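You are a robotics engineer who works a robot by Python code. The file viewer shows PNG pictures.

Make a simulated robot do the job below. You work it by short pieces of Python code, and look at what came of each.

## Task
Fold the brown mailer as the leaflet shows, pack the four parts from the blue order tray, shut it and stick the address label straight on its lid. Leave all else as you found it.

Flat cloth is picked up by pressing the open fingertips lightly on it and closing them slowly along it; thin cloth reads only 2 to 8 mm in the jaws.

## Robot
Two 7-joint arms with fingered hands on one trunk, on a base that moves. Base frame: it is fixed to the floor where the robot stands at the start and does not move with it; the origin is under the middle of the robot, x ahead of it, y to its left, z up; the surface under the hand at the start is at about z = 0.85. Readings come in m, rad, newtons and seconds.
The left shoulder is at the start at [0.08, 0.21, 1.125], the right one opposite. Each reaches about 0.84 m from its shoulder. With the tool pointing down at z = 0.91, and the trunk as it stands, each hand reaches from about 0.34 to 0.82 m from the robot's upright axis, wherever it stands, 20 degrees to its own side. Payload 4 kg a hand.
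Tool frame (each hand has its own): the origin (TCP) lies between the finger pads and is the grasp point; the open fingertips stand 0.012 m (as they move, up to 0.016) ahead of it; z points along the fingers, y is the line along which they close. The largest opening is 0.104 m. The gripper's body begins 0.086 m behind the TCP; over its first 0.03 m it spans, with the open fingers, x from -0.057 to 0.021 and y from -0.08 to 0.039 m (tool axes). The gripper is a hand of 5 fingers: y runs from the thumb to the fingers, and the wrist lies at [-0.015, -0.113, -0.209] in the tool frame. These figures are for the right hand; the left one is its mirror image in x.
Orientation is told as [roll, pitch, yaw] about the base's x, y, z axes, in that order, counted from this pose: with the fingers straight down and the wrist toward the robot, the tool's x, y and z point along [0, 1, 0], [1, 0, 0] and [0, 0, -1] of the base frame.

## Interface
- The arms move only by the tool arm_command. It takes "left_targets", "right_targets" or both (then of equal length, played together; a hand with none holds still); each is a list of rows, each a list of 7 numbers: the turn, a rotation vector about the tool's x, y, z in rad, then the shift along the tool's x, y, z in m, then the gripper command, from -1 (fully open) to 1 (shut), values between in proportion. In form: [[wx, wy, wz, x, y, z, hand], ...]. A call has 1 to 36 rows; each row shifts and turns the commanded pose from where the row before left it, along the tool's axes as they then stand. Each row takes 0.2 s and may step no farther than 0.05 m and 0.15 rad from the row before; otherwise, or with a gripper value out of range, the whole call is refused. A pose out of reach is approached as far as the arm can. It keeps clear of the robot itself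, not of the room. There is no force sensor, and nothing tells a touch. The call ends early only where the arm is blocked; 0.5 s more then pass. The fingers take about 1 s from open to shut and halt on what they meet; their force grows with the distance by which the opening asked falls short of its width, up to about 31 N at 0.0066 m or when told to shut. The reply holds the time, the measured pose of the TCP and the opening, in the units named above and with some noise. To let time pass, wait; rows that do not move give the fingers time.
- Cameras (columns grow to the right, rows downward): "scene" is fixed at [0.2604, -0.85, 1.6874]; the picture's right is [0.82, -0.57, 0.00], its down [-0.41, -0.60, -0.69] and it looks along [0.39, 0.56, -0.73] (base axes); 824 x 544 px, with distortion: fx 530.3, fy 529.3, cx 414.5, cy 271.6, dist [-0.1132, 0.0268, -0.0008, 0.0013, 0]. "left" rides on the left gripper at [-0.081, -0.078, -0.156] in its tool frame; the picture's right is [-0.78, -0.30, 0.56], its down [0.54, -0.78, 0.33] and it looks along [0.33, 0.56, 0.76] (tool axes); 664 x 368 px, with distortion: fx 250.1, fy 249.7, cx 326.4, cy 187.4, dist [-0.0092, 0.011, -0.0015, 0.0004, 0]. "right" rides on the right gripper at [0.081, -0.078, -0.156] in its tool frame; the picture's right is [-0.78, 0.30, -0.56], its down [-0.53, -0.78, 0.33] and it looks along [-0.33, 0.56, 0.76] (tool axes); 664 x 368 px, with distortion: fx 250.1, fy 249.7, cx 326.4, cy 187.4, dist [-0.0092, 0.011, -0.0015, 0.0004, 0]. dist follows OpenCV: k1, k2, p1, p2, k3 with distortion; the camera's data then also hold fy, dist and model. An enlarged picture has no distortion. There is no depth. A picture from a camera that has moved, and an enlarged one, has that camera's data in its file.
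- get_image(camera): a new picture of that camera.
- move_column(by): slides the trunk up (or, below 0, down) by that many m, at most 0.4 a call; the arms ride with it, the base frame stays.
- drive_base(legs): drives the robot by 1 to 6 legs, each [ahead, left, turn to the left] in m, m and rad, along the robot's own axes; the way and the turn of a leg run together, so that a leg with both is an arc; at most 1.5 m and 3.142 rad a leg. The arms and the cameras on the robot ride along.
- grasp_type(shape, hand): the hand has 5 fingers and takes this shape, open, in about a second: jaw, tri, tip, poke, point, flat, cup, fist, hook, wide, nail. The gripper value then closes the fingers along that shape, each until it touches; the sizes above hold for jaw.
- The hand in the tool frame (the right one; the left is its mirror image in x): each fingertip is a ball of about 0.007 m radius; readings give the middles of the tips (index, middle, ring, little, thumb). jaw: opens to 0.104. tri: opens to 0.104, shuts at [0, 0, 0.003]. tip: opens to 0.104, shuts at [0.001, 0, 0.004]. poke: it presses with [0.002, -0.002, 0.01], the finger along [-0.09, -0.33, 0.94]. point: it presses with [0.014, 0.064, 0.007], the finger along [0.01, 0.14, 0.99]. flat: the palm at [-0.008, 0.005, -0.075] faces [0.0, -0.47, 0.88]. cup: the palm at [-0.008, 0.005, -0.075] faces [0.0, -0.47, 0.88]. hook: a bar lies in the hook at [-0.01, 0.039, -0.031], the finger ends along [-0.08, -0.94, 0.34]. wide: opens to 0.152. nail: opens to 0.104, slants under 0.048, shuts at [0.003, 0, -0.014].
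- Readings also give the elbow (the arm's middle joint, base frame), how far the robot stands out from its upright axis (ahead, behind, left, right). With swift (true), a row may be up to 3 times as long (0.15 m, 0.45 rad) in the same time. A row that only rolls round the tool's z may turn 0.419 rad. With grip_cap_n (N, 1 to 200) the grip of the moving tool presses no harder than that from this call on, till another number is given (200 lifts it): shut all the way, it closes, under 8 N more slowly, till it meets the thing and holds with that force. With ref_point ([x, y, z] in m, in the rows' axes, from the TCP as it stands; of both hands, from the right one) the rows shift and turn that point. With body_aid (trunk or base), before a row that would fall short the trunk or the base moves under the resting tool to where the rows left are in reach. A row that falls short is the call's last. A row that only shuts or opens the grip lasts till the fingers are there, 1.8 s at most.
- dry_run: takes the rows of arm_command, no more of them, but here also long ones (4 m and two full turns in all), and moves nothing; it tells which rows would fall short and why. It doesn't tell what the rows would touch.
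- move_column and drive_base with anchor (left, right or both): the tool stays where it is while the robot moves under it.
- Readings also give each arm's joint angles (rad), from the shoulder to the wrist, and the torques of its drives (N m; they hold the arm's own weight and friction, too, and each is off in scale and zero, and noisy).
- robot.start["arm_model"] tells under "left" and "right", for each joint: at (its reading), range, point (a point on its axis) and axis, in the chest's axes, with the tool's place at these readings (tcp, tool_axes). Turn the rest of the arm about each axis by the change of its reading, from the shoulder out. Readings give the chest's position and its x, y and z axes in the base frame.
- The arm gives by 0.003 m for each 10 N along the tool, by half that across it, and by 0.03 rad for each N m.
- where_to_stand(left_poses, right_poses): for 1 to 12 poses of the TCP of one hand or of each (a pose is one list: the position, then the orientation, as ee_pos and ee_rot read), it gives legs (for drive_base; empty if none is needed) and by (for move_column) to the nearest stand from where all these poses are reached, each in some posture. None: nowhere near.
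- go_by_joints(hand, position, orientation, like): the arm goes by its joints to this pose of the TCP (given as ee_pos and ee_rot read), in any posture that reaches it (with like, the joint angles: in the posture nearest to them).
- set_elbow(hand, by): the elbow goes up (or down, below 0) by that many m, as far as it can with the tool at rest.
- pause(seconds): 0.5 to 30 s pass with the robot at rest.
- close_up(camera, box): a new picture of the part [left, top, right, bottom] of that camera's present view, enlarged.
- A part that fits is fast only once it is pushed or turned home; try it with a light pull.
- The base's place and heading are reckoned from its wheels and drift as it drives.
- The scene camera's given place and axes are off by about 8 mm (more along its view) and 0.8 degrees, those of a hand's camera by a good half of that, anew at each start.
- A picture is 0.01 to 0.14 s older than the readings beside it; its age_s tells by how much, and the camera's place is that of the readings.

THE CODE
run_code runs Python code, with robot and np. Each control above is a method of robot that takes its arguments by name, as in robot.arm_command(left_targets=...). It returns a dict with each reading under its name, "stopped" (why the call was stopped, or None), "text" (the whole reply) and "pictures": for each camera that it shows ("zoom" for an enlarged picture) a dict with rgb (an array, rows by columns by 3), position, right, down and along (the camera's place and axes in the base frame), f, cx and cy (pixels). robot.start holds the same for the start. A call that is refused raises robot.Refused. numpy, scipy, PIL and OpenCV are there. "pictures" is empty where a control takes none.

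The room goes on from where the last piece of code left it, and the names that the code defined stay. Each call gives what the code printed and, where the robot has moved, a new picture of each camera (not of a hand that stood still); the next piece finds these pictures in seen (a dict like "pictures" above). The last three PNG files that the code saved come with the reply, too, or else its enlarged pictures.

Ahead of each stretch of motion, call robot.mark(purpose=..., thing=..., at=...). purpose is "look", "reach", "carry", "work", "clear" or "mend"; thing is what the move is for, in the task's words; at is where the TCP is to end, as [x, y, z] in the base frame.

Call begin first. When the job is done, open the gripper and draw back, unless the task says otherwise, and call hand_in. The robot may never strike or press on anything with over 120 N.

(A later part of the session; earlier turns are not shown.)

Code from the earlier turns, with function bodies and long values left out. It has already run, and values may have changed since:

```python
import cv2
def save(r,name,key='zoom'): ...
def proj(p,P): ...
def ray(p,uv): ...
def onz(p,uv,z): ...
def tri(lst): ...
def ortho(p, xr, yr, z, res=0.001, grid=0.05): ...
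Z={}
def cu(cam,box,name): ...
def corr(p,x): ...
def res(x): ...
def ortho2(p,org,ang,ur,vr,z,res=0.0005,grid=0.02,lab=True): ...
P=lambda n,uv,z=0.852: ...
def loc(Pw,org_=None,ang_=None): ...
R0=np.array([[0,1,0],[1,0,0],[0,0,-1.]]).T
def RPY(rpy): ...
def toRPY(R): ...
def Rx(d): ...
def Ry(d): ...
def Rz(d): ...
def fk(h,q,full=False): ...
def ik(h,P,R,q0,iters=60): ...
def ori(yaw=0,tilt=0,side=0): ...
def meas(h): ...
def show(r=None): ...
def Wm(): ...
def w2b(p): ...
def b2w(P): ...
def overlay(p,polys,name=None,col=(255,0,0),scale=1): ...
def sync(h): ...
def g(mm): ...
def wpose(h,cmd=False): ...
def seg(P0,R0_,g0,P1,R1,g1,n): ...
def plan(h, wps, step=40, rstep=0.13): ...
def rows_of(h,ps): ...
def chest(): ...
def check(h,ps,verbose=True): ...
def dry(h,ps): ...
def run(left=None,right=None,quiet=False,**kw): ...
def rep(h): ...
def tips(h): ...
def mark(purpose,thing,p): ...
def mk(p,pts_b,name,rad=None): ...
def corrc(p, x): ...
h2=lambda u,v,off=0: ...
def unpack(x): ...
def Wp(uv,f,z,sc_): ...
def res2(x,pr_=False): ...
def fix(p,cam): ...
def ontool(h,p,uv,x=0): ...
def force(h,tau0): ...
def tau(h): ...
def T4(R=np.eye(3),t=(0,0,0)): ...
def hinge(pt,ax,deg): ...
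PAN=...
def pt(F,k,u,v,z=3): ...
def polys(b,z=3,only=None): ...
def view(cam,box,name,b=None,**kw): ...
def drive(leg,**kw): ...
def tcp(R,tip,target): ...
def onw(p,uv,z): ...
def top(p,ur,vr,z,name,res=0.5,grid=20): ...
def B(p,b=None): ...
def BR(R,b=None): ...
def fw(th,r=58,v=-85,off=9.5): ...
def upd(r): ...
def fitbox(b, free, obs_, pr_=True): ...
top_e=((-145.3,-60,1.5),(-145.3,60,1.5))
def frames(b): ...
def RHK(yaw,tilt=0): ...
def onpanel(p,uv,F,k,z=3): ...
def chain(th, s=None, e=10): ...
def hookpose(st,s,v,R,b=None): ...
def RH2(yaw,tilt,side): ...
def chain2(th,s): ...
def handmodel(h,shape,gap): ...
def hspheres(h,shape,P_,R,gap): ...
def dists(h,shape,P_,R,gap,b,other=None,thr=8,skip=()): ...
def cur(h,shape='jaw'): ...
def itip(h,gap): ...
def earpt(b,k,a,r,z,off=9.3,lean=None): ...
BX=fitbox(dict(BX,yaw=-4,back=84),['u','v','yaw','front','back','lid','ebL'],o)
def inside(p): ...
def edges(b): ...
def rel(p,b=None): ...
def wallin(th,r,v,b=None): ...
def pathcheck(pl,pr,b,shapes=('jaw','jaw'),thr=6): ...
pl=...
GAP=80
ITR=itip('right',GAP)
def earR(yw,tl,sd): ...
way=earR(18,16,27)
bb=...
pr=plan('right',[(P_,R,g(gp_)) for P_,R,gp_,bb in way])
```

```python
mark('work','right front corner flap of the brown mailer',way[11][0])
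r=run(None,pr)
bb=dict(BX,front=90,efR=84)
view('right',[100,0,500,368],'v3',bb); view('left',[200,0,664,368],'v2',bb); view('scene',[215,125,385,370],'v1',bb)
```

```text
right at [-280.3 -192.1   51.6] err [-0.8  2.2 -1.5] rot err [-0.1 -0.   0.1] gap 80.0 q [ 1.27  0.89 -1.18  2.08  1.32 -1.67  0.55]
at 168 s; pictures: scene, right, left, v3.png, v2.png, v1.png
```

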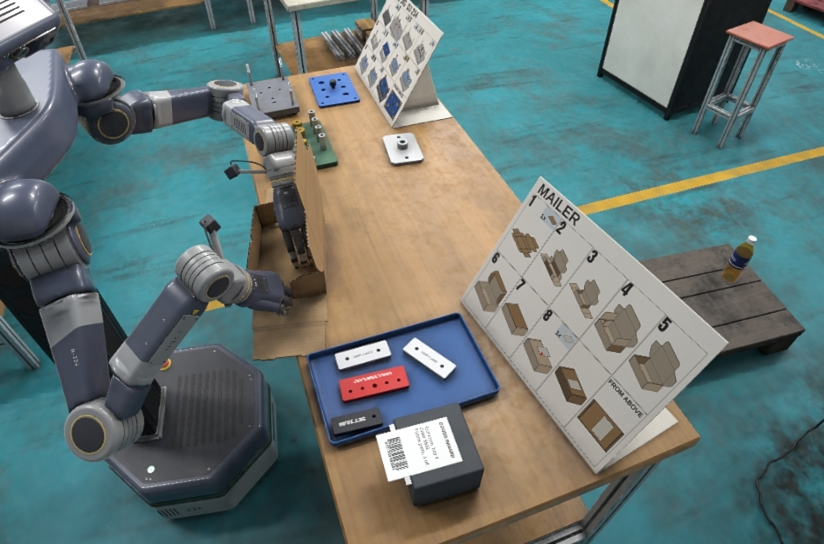

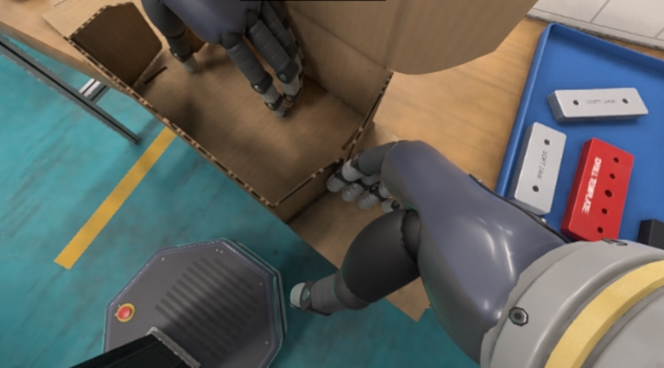

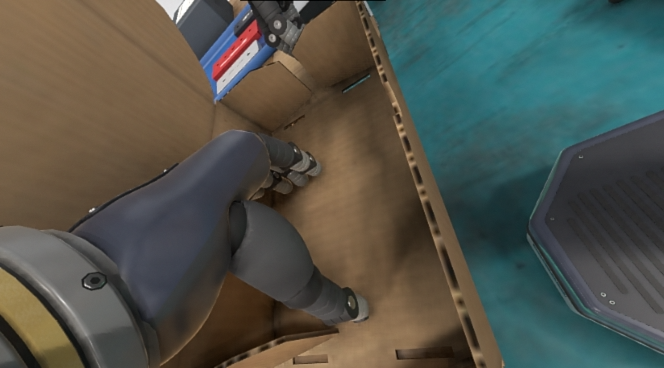

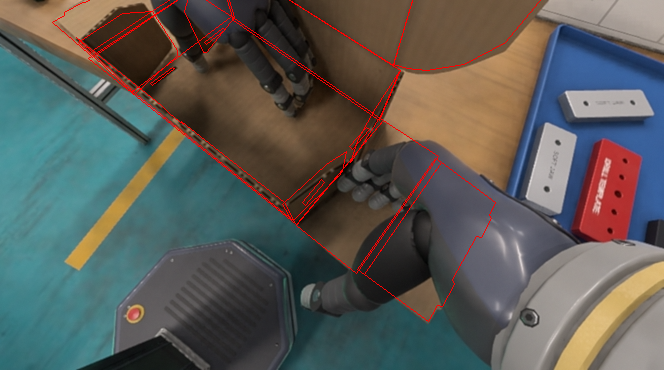

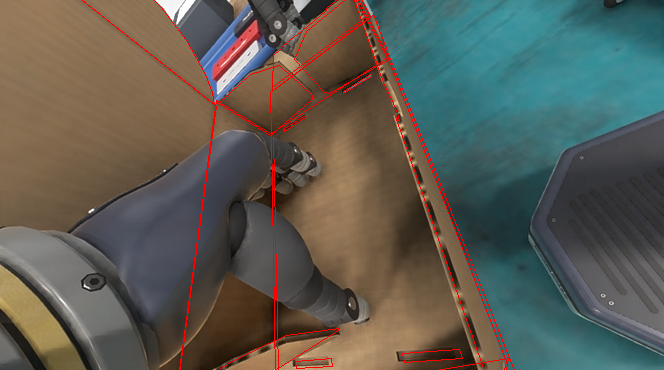

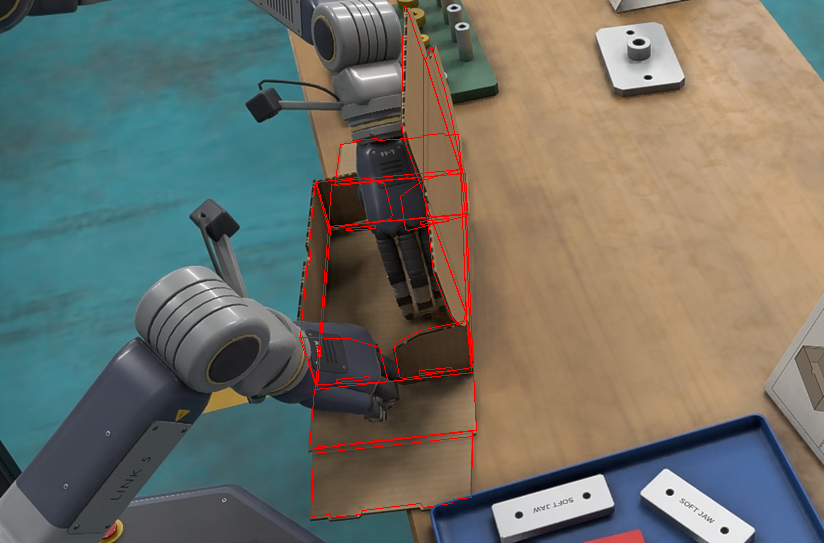

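```python
view('right',[200,0,560,230],'v3'); view('left',[130,0,450,180],'v2'); view('scene',[255,170,345,330],'v1')
```

```text
at 171 s; pictures: v3.png, v2.png, v1.png
```

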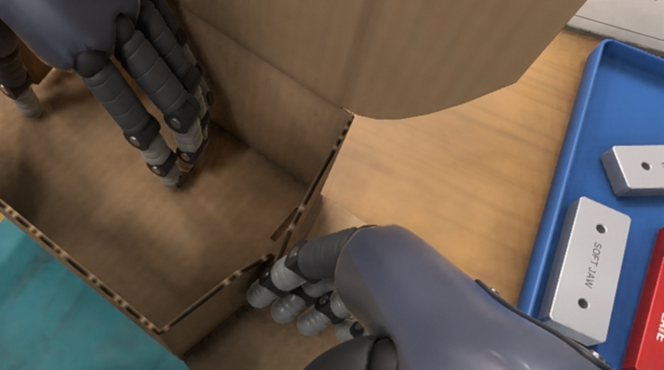

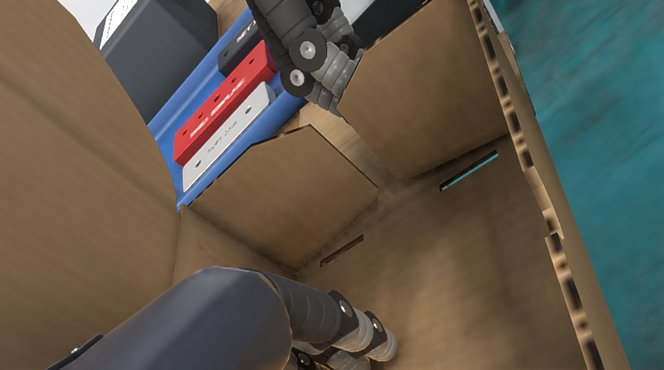

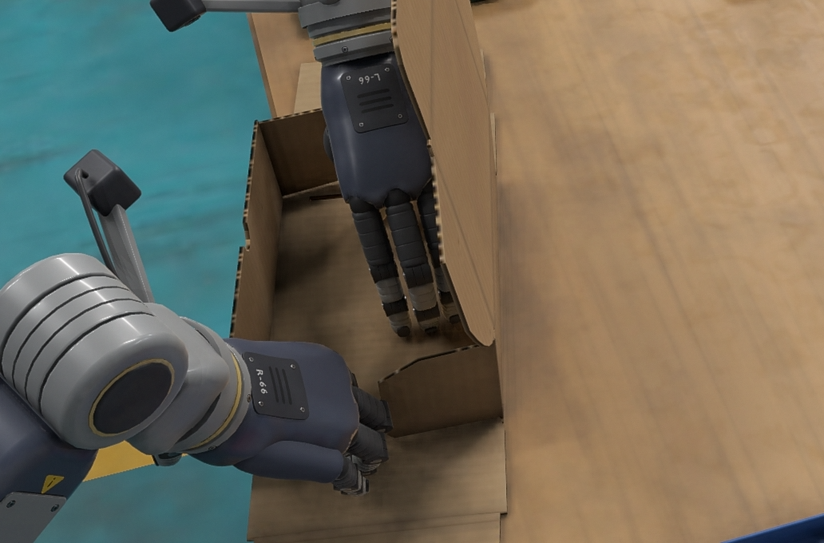

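```python
o=[(Z['v2'],(469,171),'base',(-39.3,-109)),(Z['v2'],(343,250),'base',(39.3,-109)),(Z['v2'],(180,209),'back',(146,-112.5,3)),(Z['v2'],(310,125),'ebR',(127.5,-182.3,3)),(Z['v2'],(377,188),'ebR',(81.5,-182.3,3)),(Z['v2'],(250,146),'ebR',(140.3,-157.5,3)),(Z['v2'],(339,107),'efR',(-127,-182.3,3)),(Z['v2'],(560,262),'front')+top_e,
(Z['v3'],(353,115),'back',(146,-112.5,1.5)),(Z['v3'],(517,81),'wR',(212,-166.7,3)),(Z['v3'],(163,330),'front',(-143,-113,1.5)),(Z['v3'],(241,270),'efR',(-140,-157.5,1.5)),(Z['v3'],(270,256),'efR',(-127,-182.3,1.5)),(Z['v3'],(60,254),'front')+top_e,
(Z['v1'],(507,512),'sR',(75.3,-187.8)),(Z['v1'],(503,420),'base',(75,-116.5)),(Z['v1'],(494,341),'back',(146,-112.5,0)),(Z['v1'],(443,262),'wR',(261,-166.7,1.5)),(Z['v1'],(430,142),'lid',(290,-104,1.5)),(Z['v1'],(379,381),'ebR',(127.5,-182.3,1.5)),(Z['v1'],(256,122),'front',(-145.3,112.5,1.5))]
BX=fitbox(dict(BX,efR=82),['u','v','yaw','front','back','lid','ebR','efR'],o)
for n in ('v1','v2','v3'): overlay(Z[n],polys(BX),n+'.png')
F=frames(BX)
for u,v in [(148,-105),(162,-133),(185,-155),(212,-166.7),(230,-100)]: print(rel(pt(F,'lid',u,v,3)).round(1))
edges(BX)
```

```text
{'u': -205.4, 'v': -45.3, 'yaw': -3.7, 'front': 89.2, 'back': 87.0, 'lid': 10.5, 'ebR': 79.5, 'efR': 79.0} res [1.4 0.4 6.3 0.6 1.3 1.4 3.1 2.8 3.  8.6 2.1 2.8 4.1 4.8 2.1 0.6 3.7 3.1
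 5.  2.2 3.6]
[  76.4 -105.    74.7]
[  74.6 -133.    88.6]
[  71.6 -155.   111.4]
[  68.  -166.7  138.1]
[  65.6 -100.   156. ]
base -74.5 116 [-272.   75.    0.] inside -9 t 115
base -74.5 -116 [-287. -156.    0.] inside -57 t -112
iL -68 262 [-257.  221.    0.] inside 29 t 256
iR -68 -262 [-290. -302.    0.] inside -82 t -256
iR 68 -262 [-154. -311.    0.] inside 51 t -285
iL 68 262 [-121.  212.    0.] inside 162 t 227
at 171 s; pictures: v1.png, v2.png, v3.png
```

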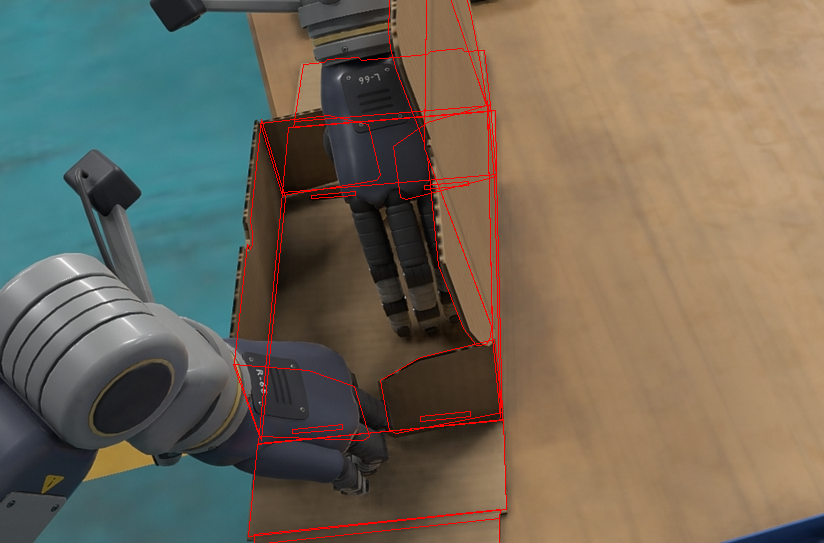

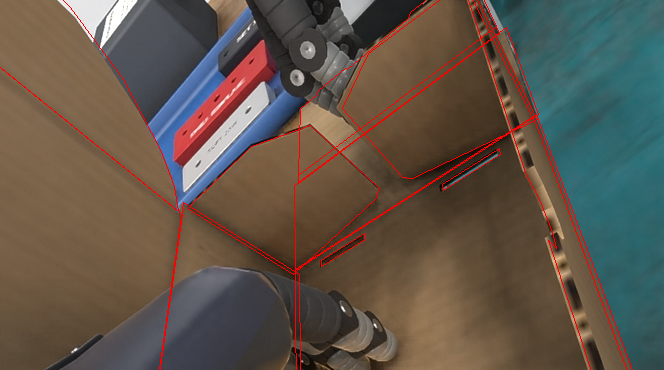

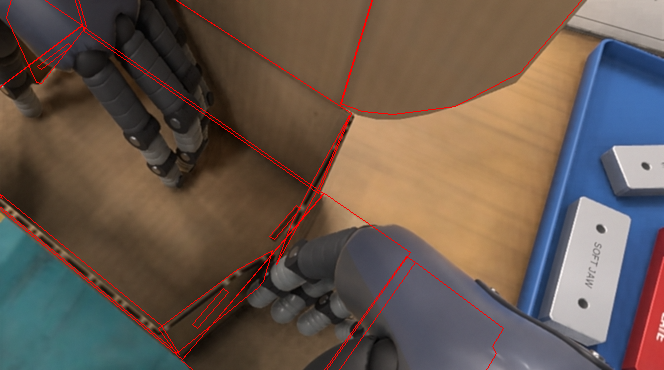

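```python
def sidestate(S,th,ro,b=None): return dict(b or BX,**{'s'+S:th,'r'+S:ro,'i'+S:ro})
def sidepose(h,th,ro,s,u,yw,tl,gap,b=None,extra=0):
    S='L' if h=='left' else 'R'; sg=1 if S=='L' else -1; bb=sidestate(S,th,ro,b); F=frames(bb); M=F['i'+S]
    R=BR(ori(-sg*yw,tl),b); n,p,r=handmodel(h,'jaw',gap); idx=[n.index(k+'_tip') for k in('index','middle','ring')]
    off=p[idx]@R.T; P0=pt(F,'i'+S,u,sg*(194+s),0)-off[0]; dist=((P0+off)-M[:3,3])@M[:3,2]
    return P0-M[:3,2]*(dist.max()+7.3+extra),R,gap,bb
IT104=itip('right',104); RA=BR(ori(62,30))
pR,Rc_=wpose('right',True)
app=[(pR+[-5,-45,15],BR(Rz(28)@Ry(6)@Rx(18)@R0),90,BX),(tcp(RA,IT104,B((-52,-284,42))),RA,104,BX),(tcp(RA,IT104,B((-52,-282,-14))),RA,104,BX),(tcp(RA,IT104,B((-48,-249,-14))),RA,104,BX)]
sw=[sidepose('right',*a) for a in [(6,0,54,-48,62,30,104),(18,2,54,-47,63,30,104),(30,8,53,-46,65,29,104),(42,14,52,-44,68,27,100),(56,17,50,-42,72,24,96),(72,17,49,-40,76,21,90),(86,18,48,-36,80,18,84),(90,26,48,-32,84,14,76),(90,36,48,-28,87,10,68),(90,46,48,-25,90,6,62)]]
for P_,R,gp_,bb in app+sw: print(round(bb['sR']),round(bb['rR']),rel(P_).round(0),dists('right','jaw',P_,R,gp_,bb,cur('left')))
pr=plan('right',[(P_,R,g(gp_)) for P_,R,gp_,bb in app+sw]); w,qs=check('right',pr); dry('right',pr); print(len(pr))
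pathcheck(None,pr[:15],BX)
```

```text
0 0 [ -67. -199.   68.] {}
0 0 [ -71. -333.   15.] {}
0 0 [ -71. -331.  -41.] {}
0 0 [ -67. -298.  -41.] {'iR': ('middle', -9)}
6 0 [ -67. -298.  -22.] {'iR': ('index', -9)}
18 2 [ -66. -293.   11.] {'iR': ('middle', -6)}
30 8 [ -63. -277.   47.] {'iR': ('index_tip', 0)}
42 14 [ -58. -249.   77.] {'iR': ('index_tip', 0)}
56 17 [ -52. -218.   97.] {'iR': ('index_tip', 0)}
72 17 [ -46. -183.  109.] {'iR': ('index_tip', 0)}
86 18 [ -38. -150.  112.] {'iR': ('index_tip', 0)}
90 26 [ -31. -126.  107.] {'iR': ('index_tip', 0)}
90 36 [ -24. -111.   97.] {'iR': ('middle_tip', 0)}
90 46 [ -19. -101.   84.] {'iR': ('middle_tip', 0)}
right ik worst 0.0001 end q [ 0.96  1.11 -1.13  1.78  1.72 -1.54 -0.76]
right dry: every row is in reach
right fingertips at the last pose, as now bent (base frame): [[0.465, -0.058, 0.933], [0.48, -0.066, 0.933], [0.496, -0.073, 0.937], [0.508, -0.081, 0.951], [0.427, -0.145, 0.924]]
24
12 L {} R {'iR': ('middle', -9)}
13 L {} R {'iR': ('middle_tip', -6)}
at 174 s; pictures: scene
```

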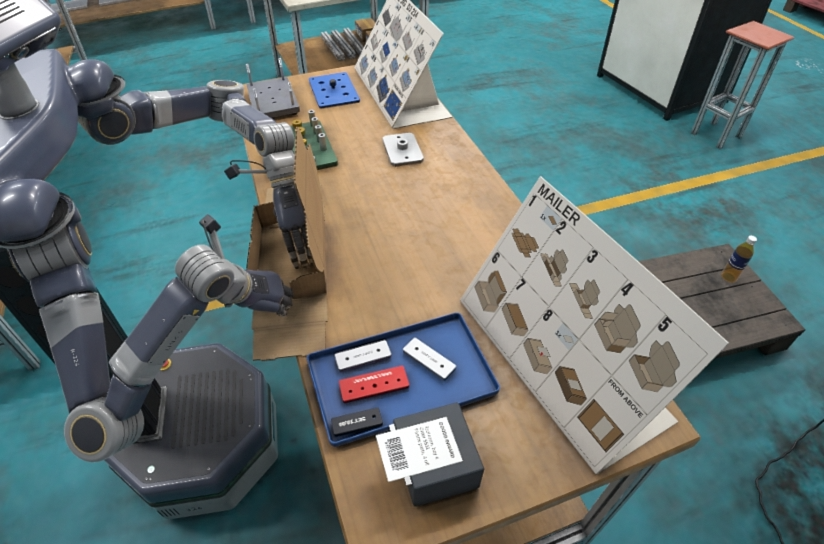

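```python
def pdist(h,shape,P_,R,gap,F,k):
    n,p,r=hspheres(h,shape,P_,R,gap); q=(np.c_[p,np.ones(len(p))]@np.linalg.inv(F[k]).T)[:,:3]; cnt=np.array(PAN[k],np.float32)
    return (np.array([np.hypot(min(0,cv2.pointPolygonTest(cnt,(float(a[0]),float(a[1])),True)),a[2]-1.5) for a in q])-r-1.5).min()
def sidepose2(h,th,ro,s,u,yw,tl,gap,b=None):
    S='L' if h=='left' else 'R'
    for ex in np.arange(0,30,1.):
        w=sidepose(h,th,ro,s,u,yw,tl,gap,b,ex)
        if pdist(h,'jaw',w[0],w[1],gap,frames(w[3]),'i'+S)>-0.8: break
    return w
sw=[sidepose2('right',*a) for a in [(0,0,57,-48,62,30,104),(8,0,56,-48,62,30,104),(18,2,55,-47,63,30,104),(30,8,53,-46,65,29,104),(42,14,52,-44,68,27,100),(56,17,50,-42,72,24,96),(72,17,49,-40,76,21,90),(86,18,48,-36,80,18,84),(90,26,48,-32,84,14,76),(90,36,48,-28,87,10,68),(90,46,48,-25,90,6,62)]]
print([rel(w[0]+w[1]@itip('right',w[2])).round(0) for w in sw[:4]])
P0_=sw[0][0]; outv=BR(np.eye(3))@np.array([-3,-32,0.])
app=[app[0],app[1],(P0_+outv,RA,104,BX),sw[0]]
pr=plan('right',[(P_,R,g(gp_)) for P_,R,gp_,bb in app]); pathcheck(None,pr,BX)
pL,RLc=wpose('left',True); Rl2=BR(Ry(2))@BR(np.eye(3)).T@RLc
mark('reach','right side wall of the brown mailer',P0_)
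r=run(plan('left',[(pL,Rl2,None,3)]),pr)
view('right',[100,0,560,368],'v3',BX); view('scene',[215,125,385,390],'v1',BX)
```

```text
[array([ -48., -251.,  -26.]), array([ -48., -252.,   -1.]), array([ -47., -247.,   32.]), array([ -46., -226.,   73.])]
12 L {} R {'iR': ('middle', 0)}
left at [-197.7  -19.1   13.6] err [ 0.  -0.4  5.1] rot err [-1.8 -0.7 -0.3] gap 90.9 q [ 0.56  1.27 -1.48  1.63  1.56 -1.07 -0.42]
right at [-290.1 -340.8  -53. ] err [ 1.7 -0.2  0.3] rot err [-0.  -0.2 -0.2] gap 99.0 q [ 1.81  0.44 -1.05  1.54  1.59 -1.8  -1.47]
at 179 s; pictures: scene, right, v3.png, v1.png
```

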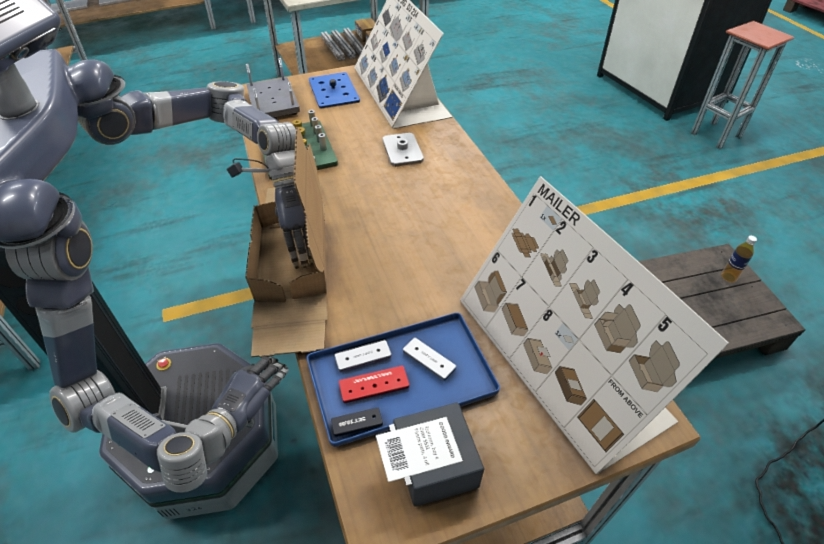

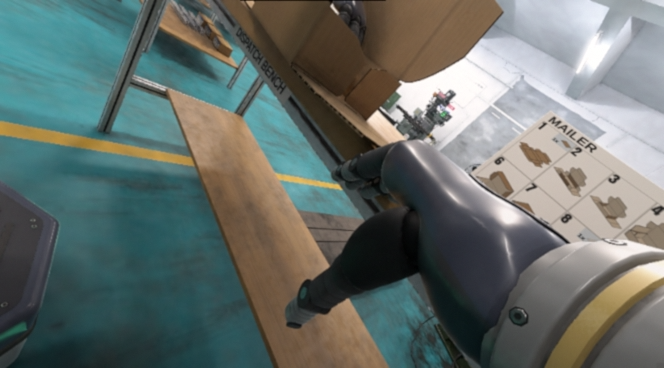

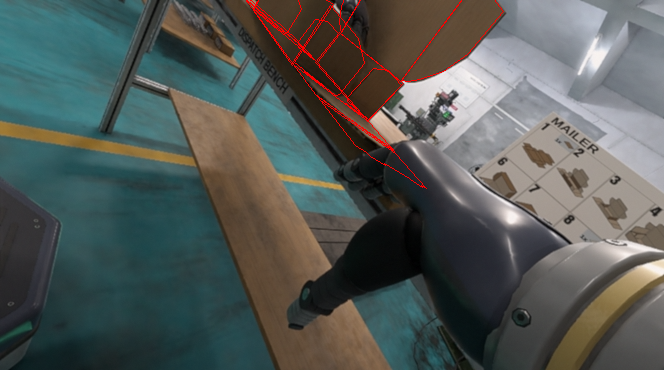

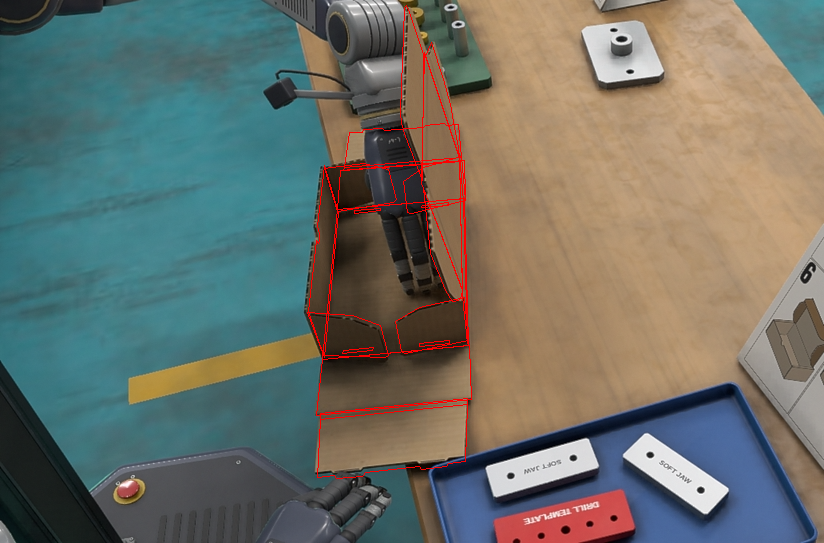

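```python
mark('work','right side wall of the brown mailer',sw[-1][0])
r=run(None,plan('right',[(P_,R,g(gp_)) for P_,R,gp_,bb in sw[1:6]]))
bb=sw[5][3]
view('right',[100,0,560,368],'v3',bb); view('scene',[235,165,365,350],'v1',bb); view('left',[130,0,450,180],'v2',bb)
```

```text
right at [-269.  -257.5   96.9] err [ 2.3  1.6 -0.2] rot err [ 0.  -0.1  0.2] gap 96.4 q [ 1.47  0.78 -0.96  1.88  1.82 -1.69 -0.9 ]
at 185 s; pictures: scene, right, v3.png, v1.png, v2.png
```

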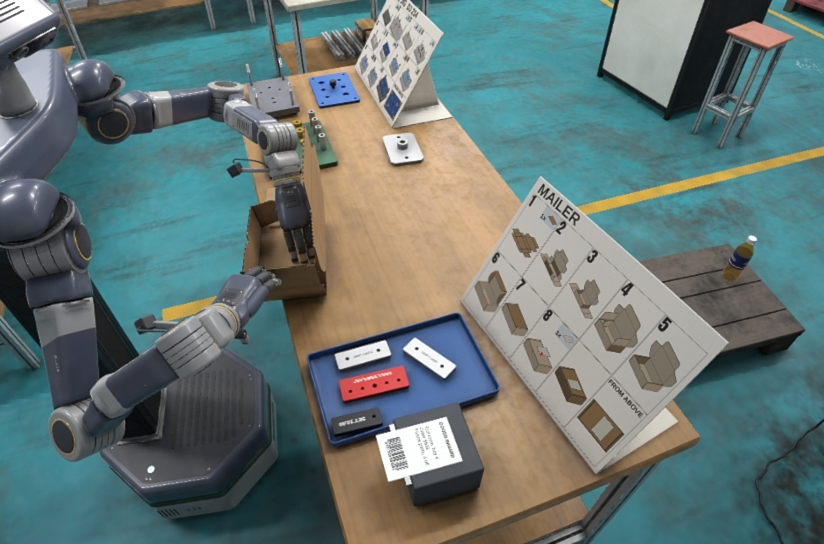

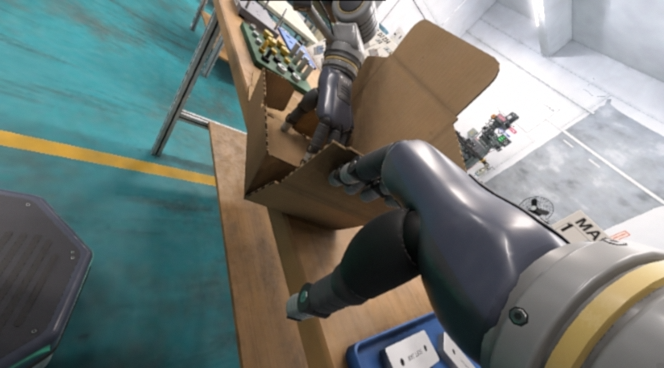

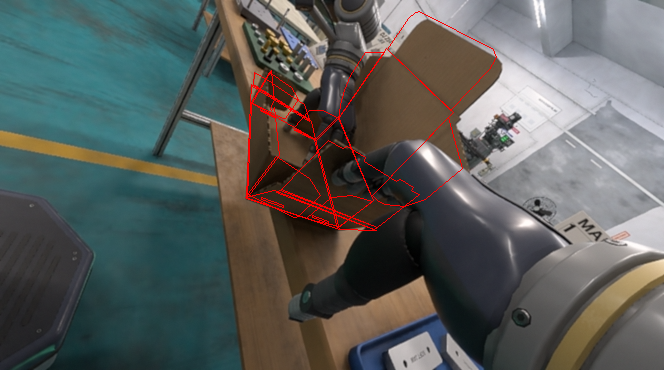

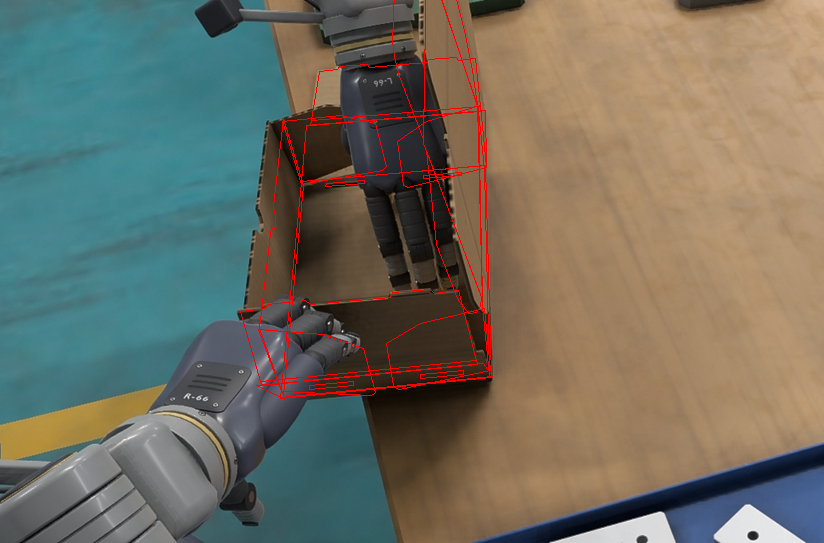

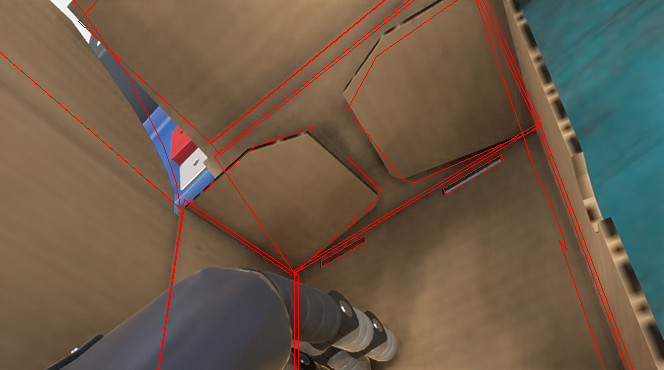

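```python
BX.update(front=79,back=85,lid=8)
r=run(None,plan('right',[(P_,R,g(gp_)) for P_,R,gp_,bb in sw[6:10]]))
bb=dict(sw[9][3],front=85,back=85,lid=8,efR=90,ebR=90)
view('right',[150,30,500,330],'v3',bb); view('scene',[235,165,365,350],'v1',bb); view('left',[130,0,450,180],'v2')
```

```text
right at [-236.2 -153.2   97.6] err [0.4 1.1 0.2] rot err [ 0.1 -0.2 -0. ] gap 62.0 q [ 1.    1.03 -1.04  1.84  1.71 -1.58 -0.73]
at 191 s; pictures: scene, right, v3.png, v1.png, v2.png
```

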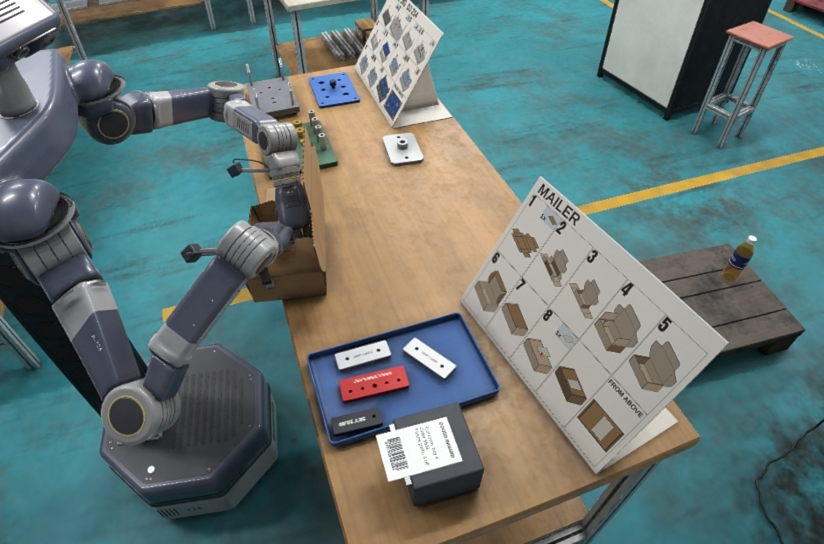

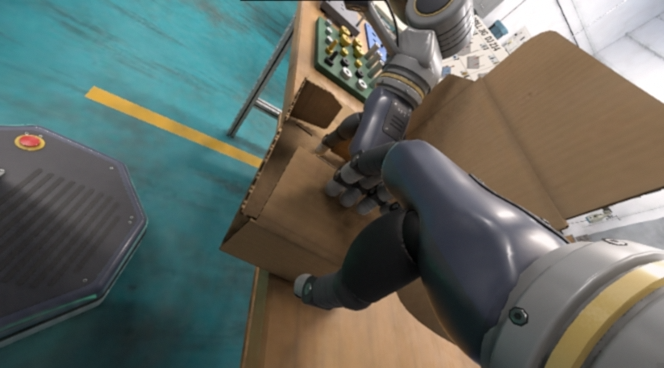

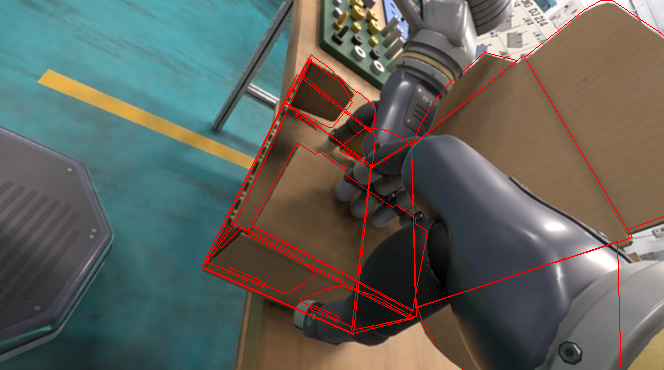

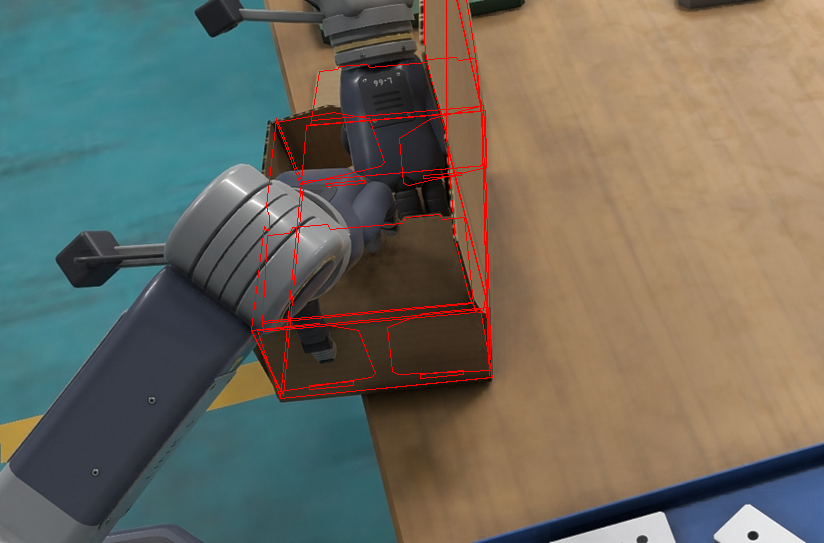

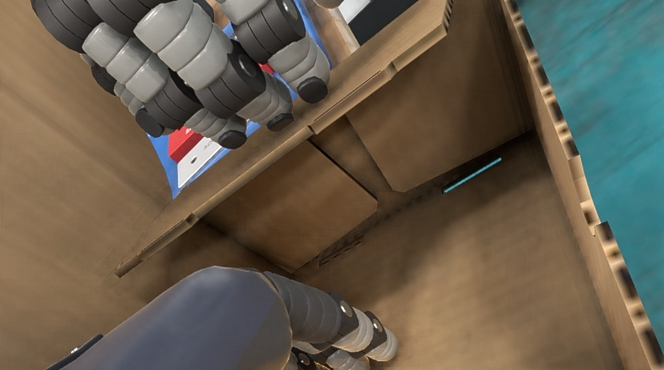

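```python
def rollpose(h,ro,s,u,tl=0,b=None,vt=127.0):
    gp_=50
    for _ in range(5):
        P_,R,_,bb=sidepose(h,90,ro,s,u,90,tl,gp_,b); n,p,r=handmodel(h,'jaw',gp_)
        tv=abs(rel(P_+R@p[n.index('thumb_tip')],b)[1]); gp_=max(0,gp_+(vt-tv))
    return P_,R,gp_,bb
BX.update(front=85,efR=90,ebR=90)
ro=[rollpose('right',46,48,-25,5,vt=135),rollpose('right',55,48,-22,2,vt=129),rollpose('right',63,48,-20),rollpose('right',70,48,-19),rollpose('right',76,48,-18)]
for P_,R,gp_,bb in ro: print(round(bb['rR']),rel(P_).round(0),round(gp_),dists('right','jaw',P_,R,gp_,bb,cur('left')))
r=run(None,plan('right',[(P_,R,g(gp_),1) for P_,R,gp_,bb in ro]),grip_cap_n=200); print(rel(tips('right')).round(0))
view('right',[150,30,500,330],'v3',bb); view('scene',[235,165,365,350],'v1',bb); view('left',[200,0,450,150],'v2')
```

```text
46 [-19. -99.  85.] 58 {'iR': ('middle_tip', 0)}
55 [-16. -96.  71.] 52 {'efR': ('thumb_tip', 7), 'sR': ('thumb_tip', 3), 'rR': ('thumb_tip', 4), 'iR': ('middle_tip', 0)}
63 [-14. -96.  58.] 46 {'efR': ('thumb_tip', 5), 'sR': ('thumb_tip', 1), 'rR': ('thumb', 6), 'iR': ('middle_tip', 0)}
70 [-13. -99.  47.] 40 {'efR': ('thumb_tip', 5), 'sR': ('thumb_tip', 1), 'iR': ('middle_tip', 0)}
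76 [ -12. -103.   39.] 33 {'efR': ('thumb_tip', 5), 'sR': ('thumb_tip', 1), 'iR': ('middle_tip', 0)}
right at [-224.3 -149.5   45.1] err [-0.3 -2.4  5.9] rot err [ 0.3 -0.2 -0.1] gap 28.5 q [ 0.92  1.05 -1.17  1.77  1.56 -1.56 -0.77]
[[ -17.  -88.   43.]
 [  -0.  -87.   43.]
 [  15.  -85.   45.]
 [  29.  -85.   58.]
 [ -14. -118.   46.]]
at 194 s; pictures: scene, right, left, v3.png, v1.png, v2.png
```

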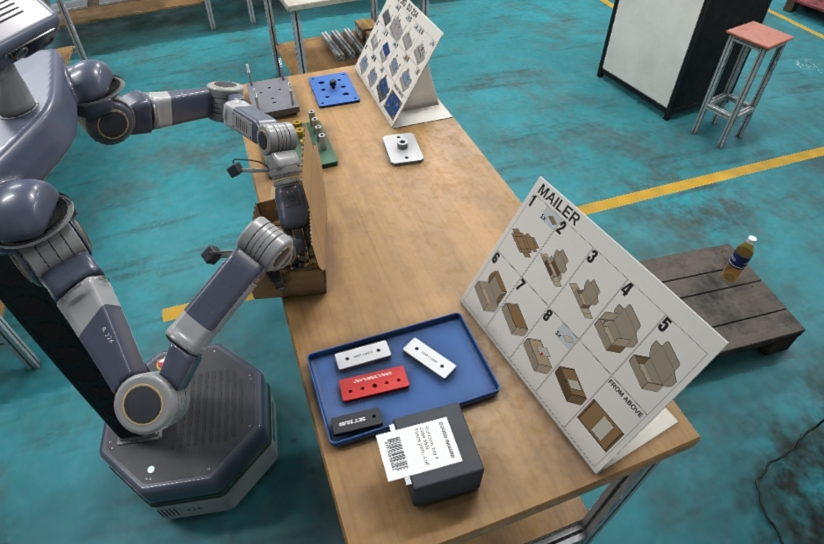

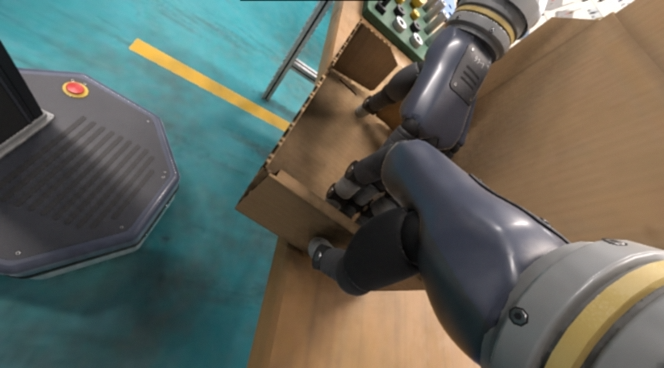

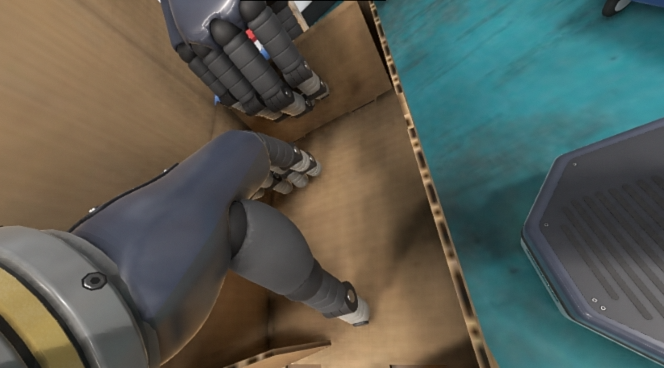

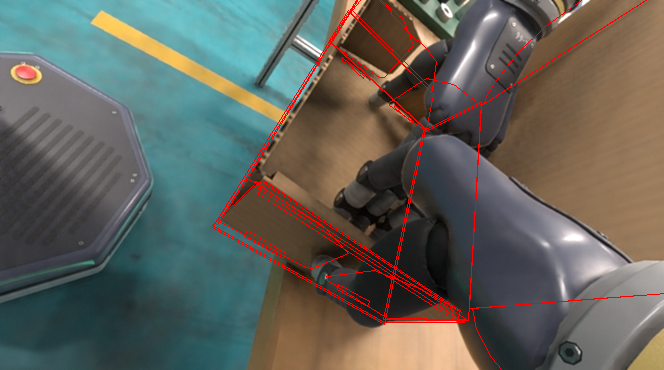

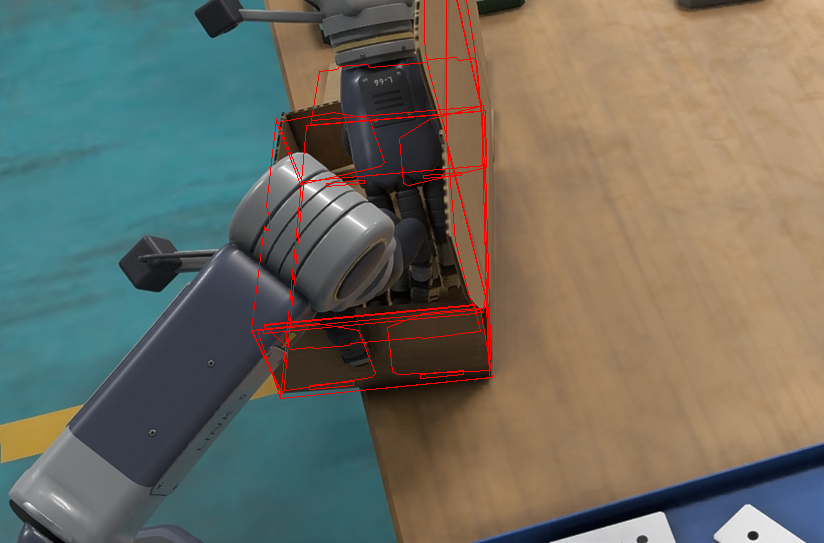

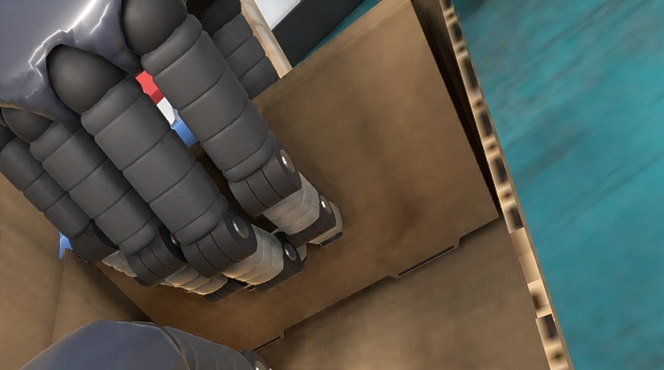

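```python
print(BX)
for h in ('left','right'):
    rep(h)
import inspect
view('scene',[150,130,550,430],'s1')
view('left',[0,0,664,368],'l1')
view('right',[0,0,664,368],'r1')
```

```text
{'u': -205.38115624913124, 'v': -45.27737621682958, 'yaw': -3.6591893991290454, 'z': 0, 'front': 85, 'back': 85, 'lid': 8, 'tuck': 0.4899143258667636, 'efL': 84, 'efR': 90, 'ebL': 107.6253625323998, 'ebR': 90, 'sL': 0, 'sR': 0, 'rL': 0, 'rR': 0, 'iL': 0, 'iR': 0, 'wL': 0, 'wR': 0, 'pitch': 0, 'roll': 0}
left at [-197.2  -19.3   14.2] err [ 0.6 -0.6  5.7] rot err [-1.7 -1.   0.2] gap 95.2 q [ 0.56  1.27 -1.48  1.63  1.55 -1.06 -0.42]
right at [-224.3 -149.5   45.1] err [-0.3 -2.4  5.9] rot err [ 0.3 -0.2 -0.1] gap 28.5 q [ 0.92  1.05 -1.17  1.77  1.56 -1.56 -0.77]
at 194 s; pictures: s1.png, l1.png, r1.png
```

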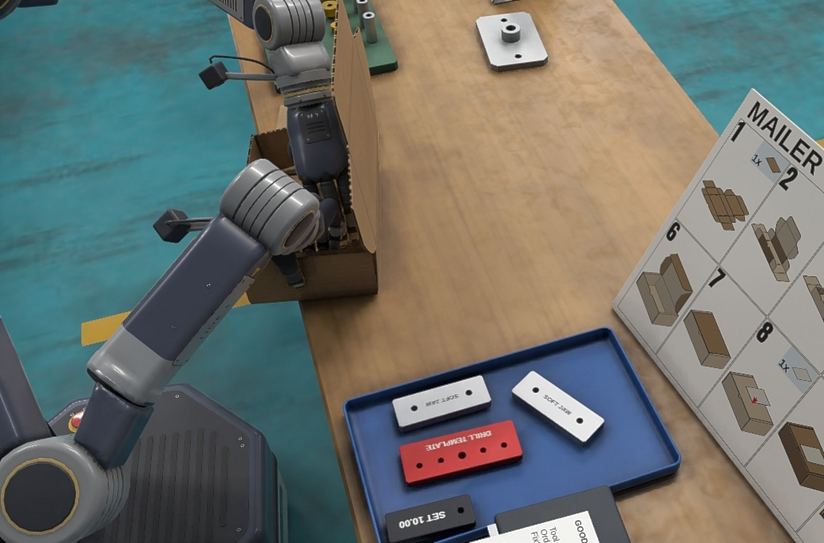

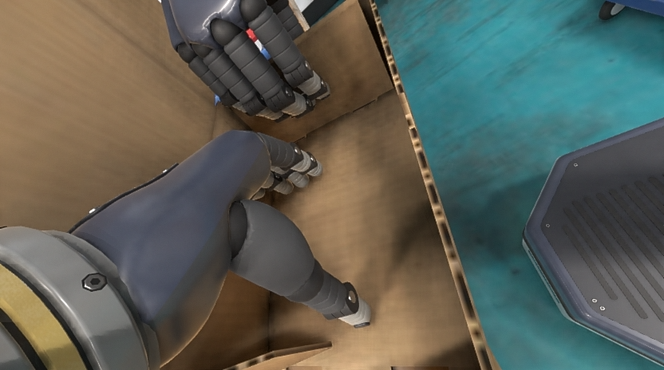

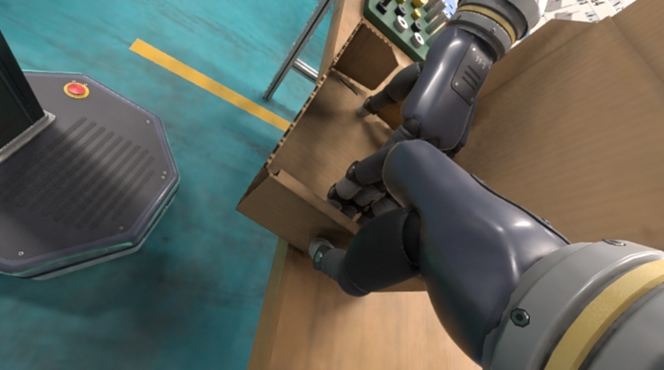

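```python
b=sidestate('R',90,80,BX)
print({k:round(v,1) for k,v in b.items()})
view('scene',[250,220,360,293],'s2',b)
view('left',[230,0,450,150],'l2',b)
view('right',[210,100,430,300],'r2',b)
print(PAN.keys() if hasattr(PAN,'keys') else PAN)
```

```text
{'u': -205.4, 'v': -45.3, 'yaw': -3.7, 'z': 0, 'front': 85, 'back': 85, 'lid': 8, 'tuck': 0.5, 'efL': 84, 'efR': 90, 'ebL': 107.6, 'ebR': 90, 'sL': 0, 'sR': 90, 'rL': 0, 'rR': 80, 'iL': 0, 'iR': 80, 'wL': 0, 'wR': 0, 'pitch': 0, 'roll': 0}
dict_keys(['base', 'front', 'back', 'lid', 'tuck', 'efL', 'ebL', 'wL', 'sL', 'rL', 'iL', 'efR', 'ebR', 'wR', 'sR', 'rR', 'iR'])
at 194 s; pictures: s2.png, l2.png, r2.png
```

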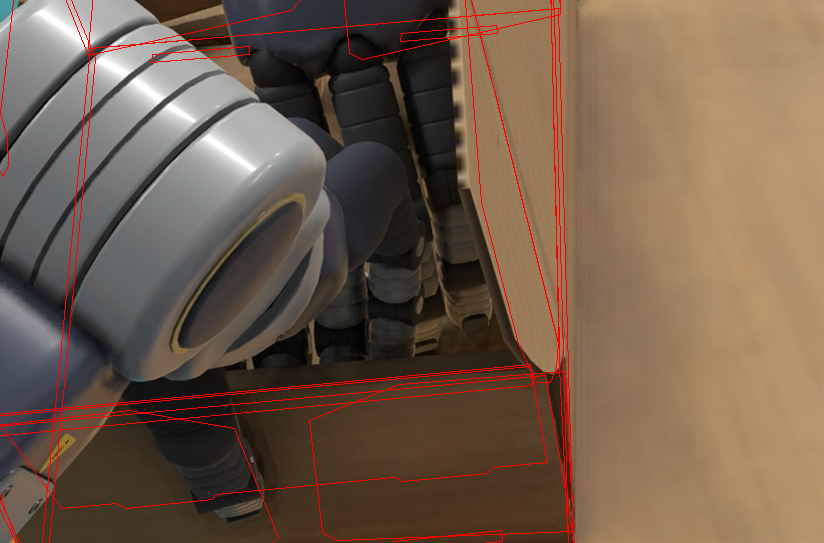

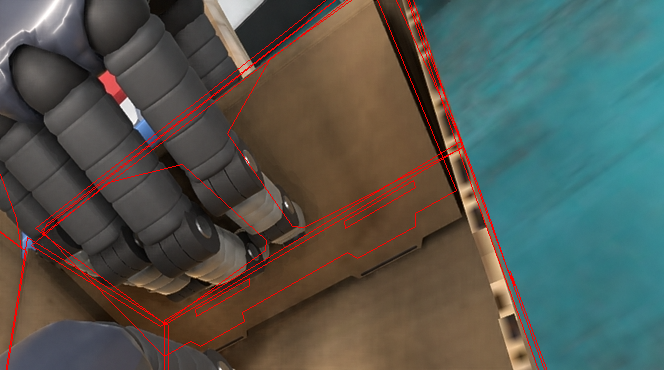

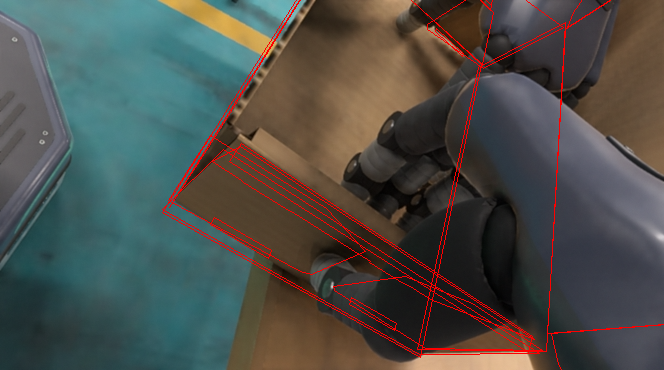

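```python
view('scene',[250,220,360,293],'s2')
view('left',[230,0,450,150],'l2')
view('right',[210,100,430,300],'r2')
```

```text
at 194 s; pictures: s2.png, l2.png, r2.png
```

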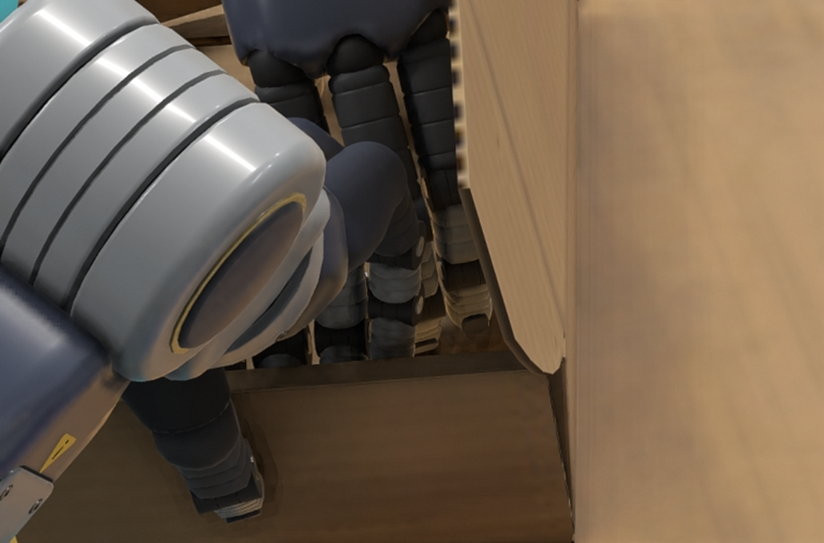

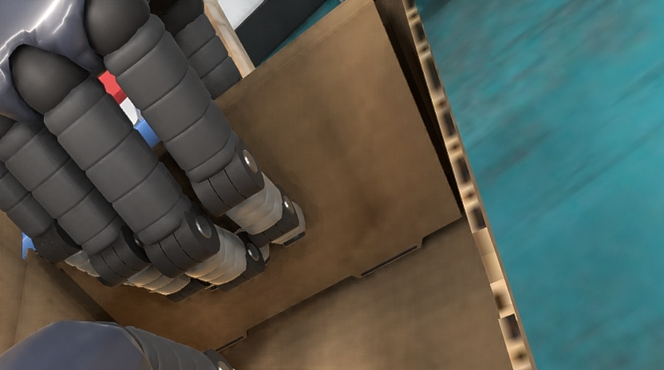

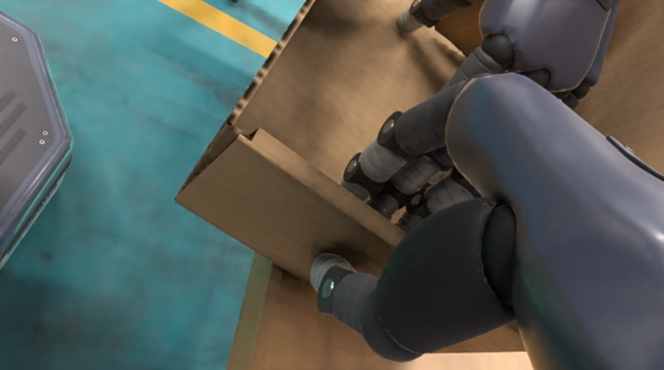

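```python
for k in ('base','front','back','lid','tuck','sR','rR','iR','efR','ebL','efL','wR'): print(k,PAN[k])
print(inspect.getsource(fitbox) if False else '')
view('left',[330,70,400,120],'l3')
view('left',[0,0,664,368],'l1',b)
```

```text
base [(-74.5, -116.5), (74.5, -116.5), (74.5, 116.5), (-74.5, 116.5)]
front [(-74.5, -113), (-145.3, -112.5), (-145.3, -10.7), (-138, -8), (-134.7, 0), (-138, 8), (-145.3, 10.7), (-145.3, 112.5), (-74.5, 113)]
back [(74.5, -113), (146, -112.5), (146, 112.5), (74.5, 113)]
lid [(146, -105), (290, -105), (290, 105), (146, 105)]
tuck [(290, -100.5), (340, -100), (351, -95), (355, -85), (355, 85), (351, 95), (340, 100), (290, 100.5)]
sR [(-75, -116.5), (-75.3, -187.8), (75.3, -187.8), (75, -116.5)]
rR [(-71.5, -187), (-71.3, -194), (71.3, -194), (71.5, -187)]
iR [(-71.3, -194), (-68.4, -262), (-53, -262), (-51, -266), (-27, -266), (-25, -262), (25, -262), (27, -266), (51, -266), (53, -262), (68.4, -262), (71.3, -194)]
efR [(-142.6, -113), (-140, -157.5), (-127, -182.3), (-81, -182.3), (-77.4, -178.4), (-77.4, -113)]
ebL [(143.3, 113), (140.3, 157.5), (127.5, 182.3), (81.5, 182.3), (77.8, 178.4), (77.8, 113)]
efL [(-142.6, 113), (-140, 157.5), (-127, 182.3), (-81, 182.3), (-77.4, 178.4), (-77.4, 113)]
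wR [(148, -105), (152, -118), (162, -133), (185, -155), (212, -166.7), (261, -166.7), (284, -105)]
at 194 s; pictures: l3.png, l1.png
```

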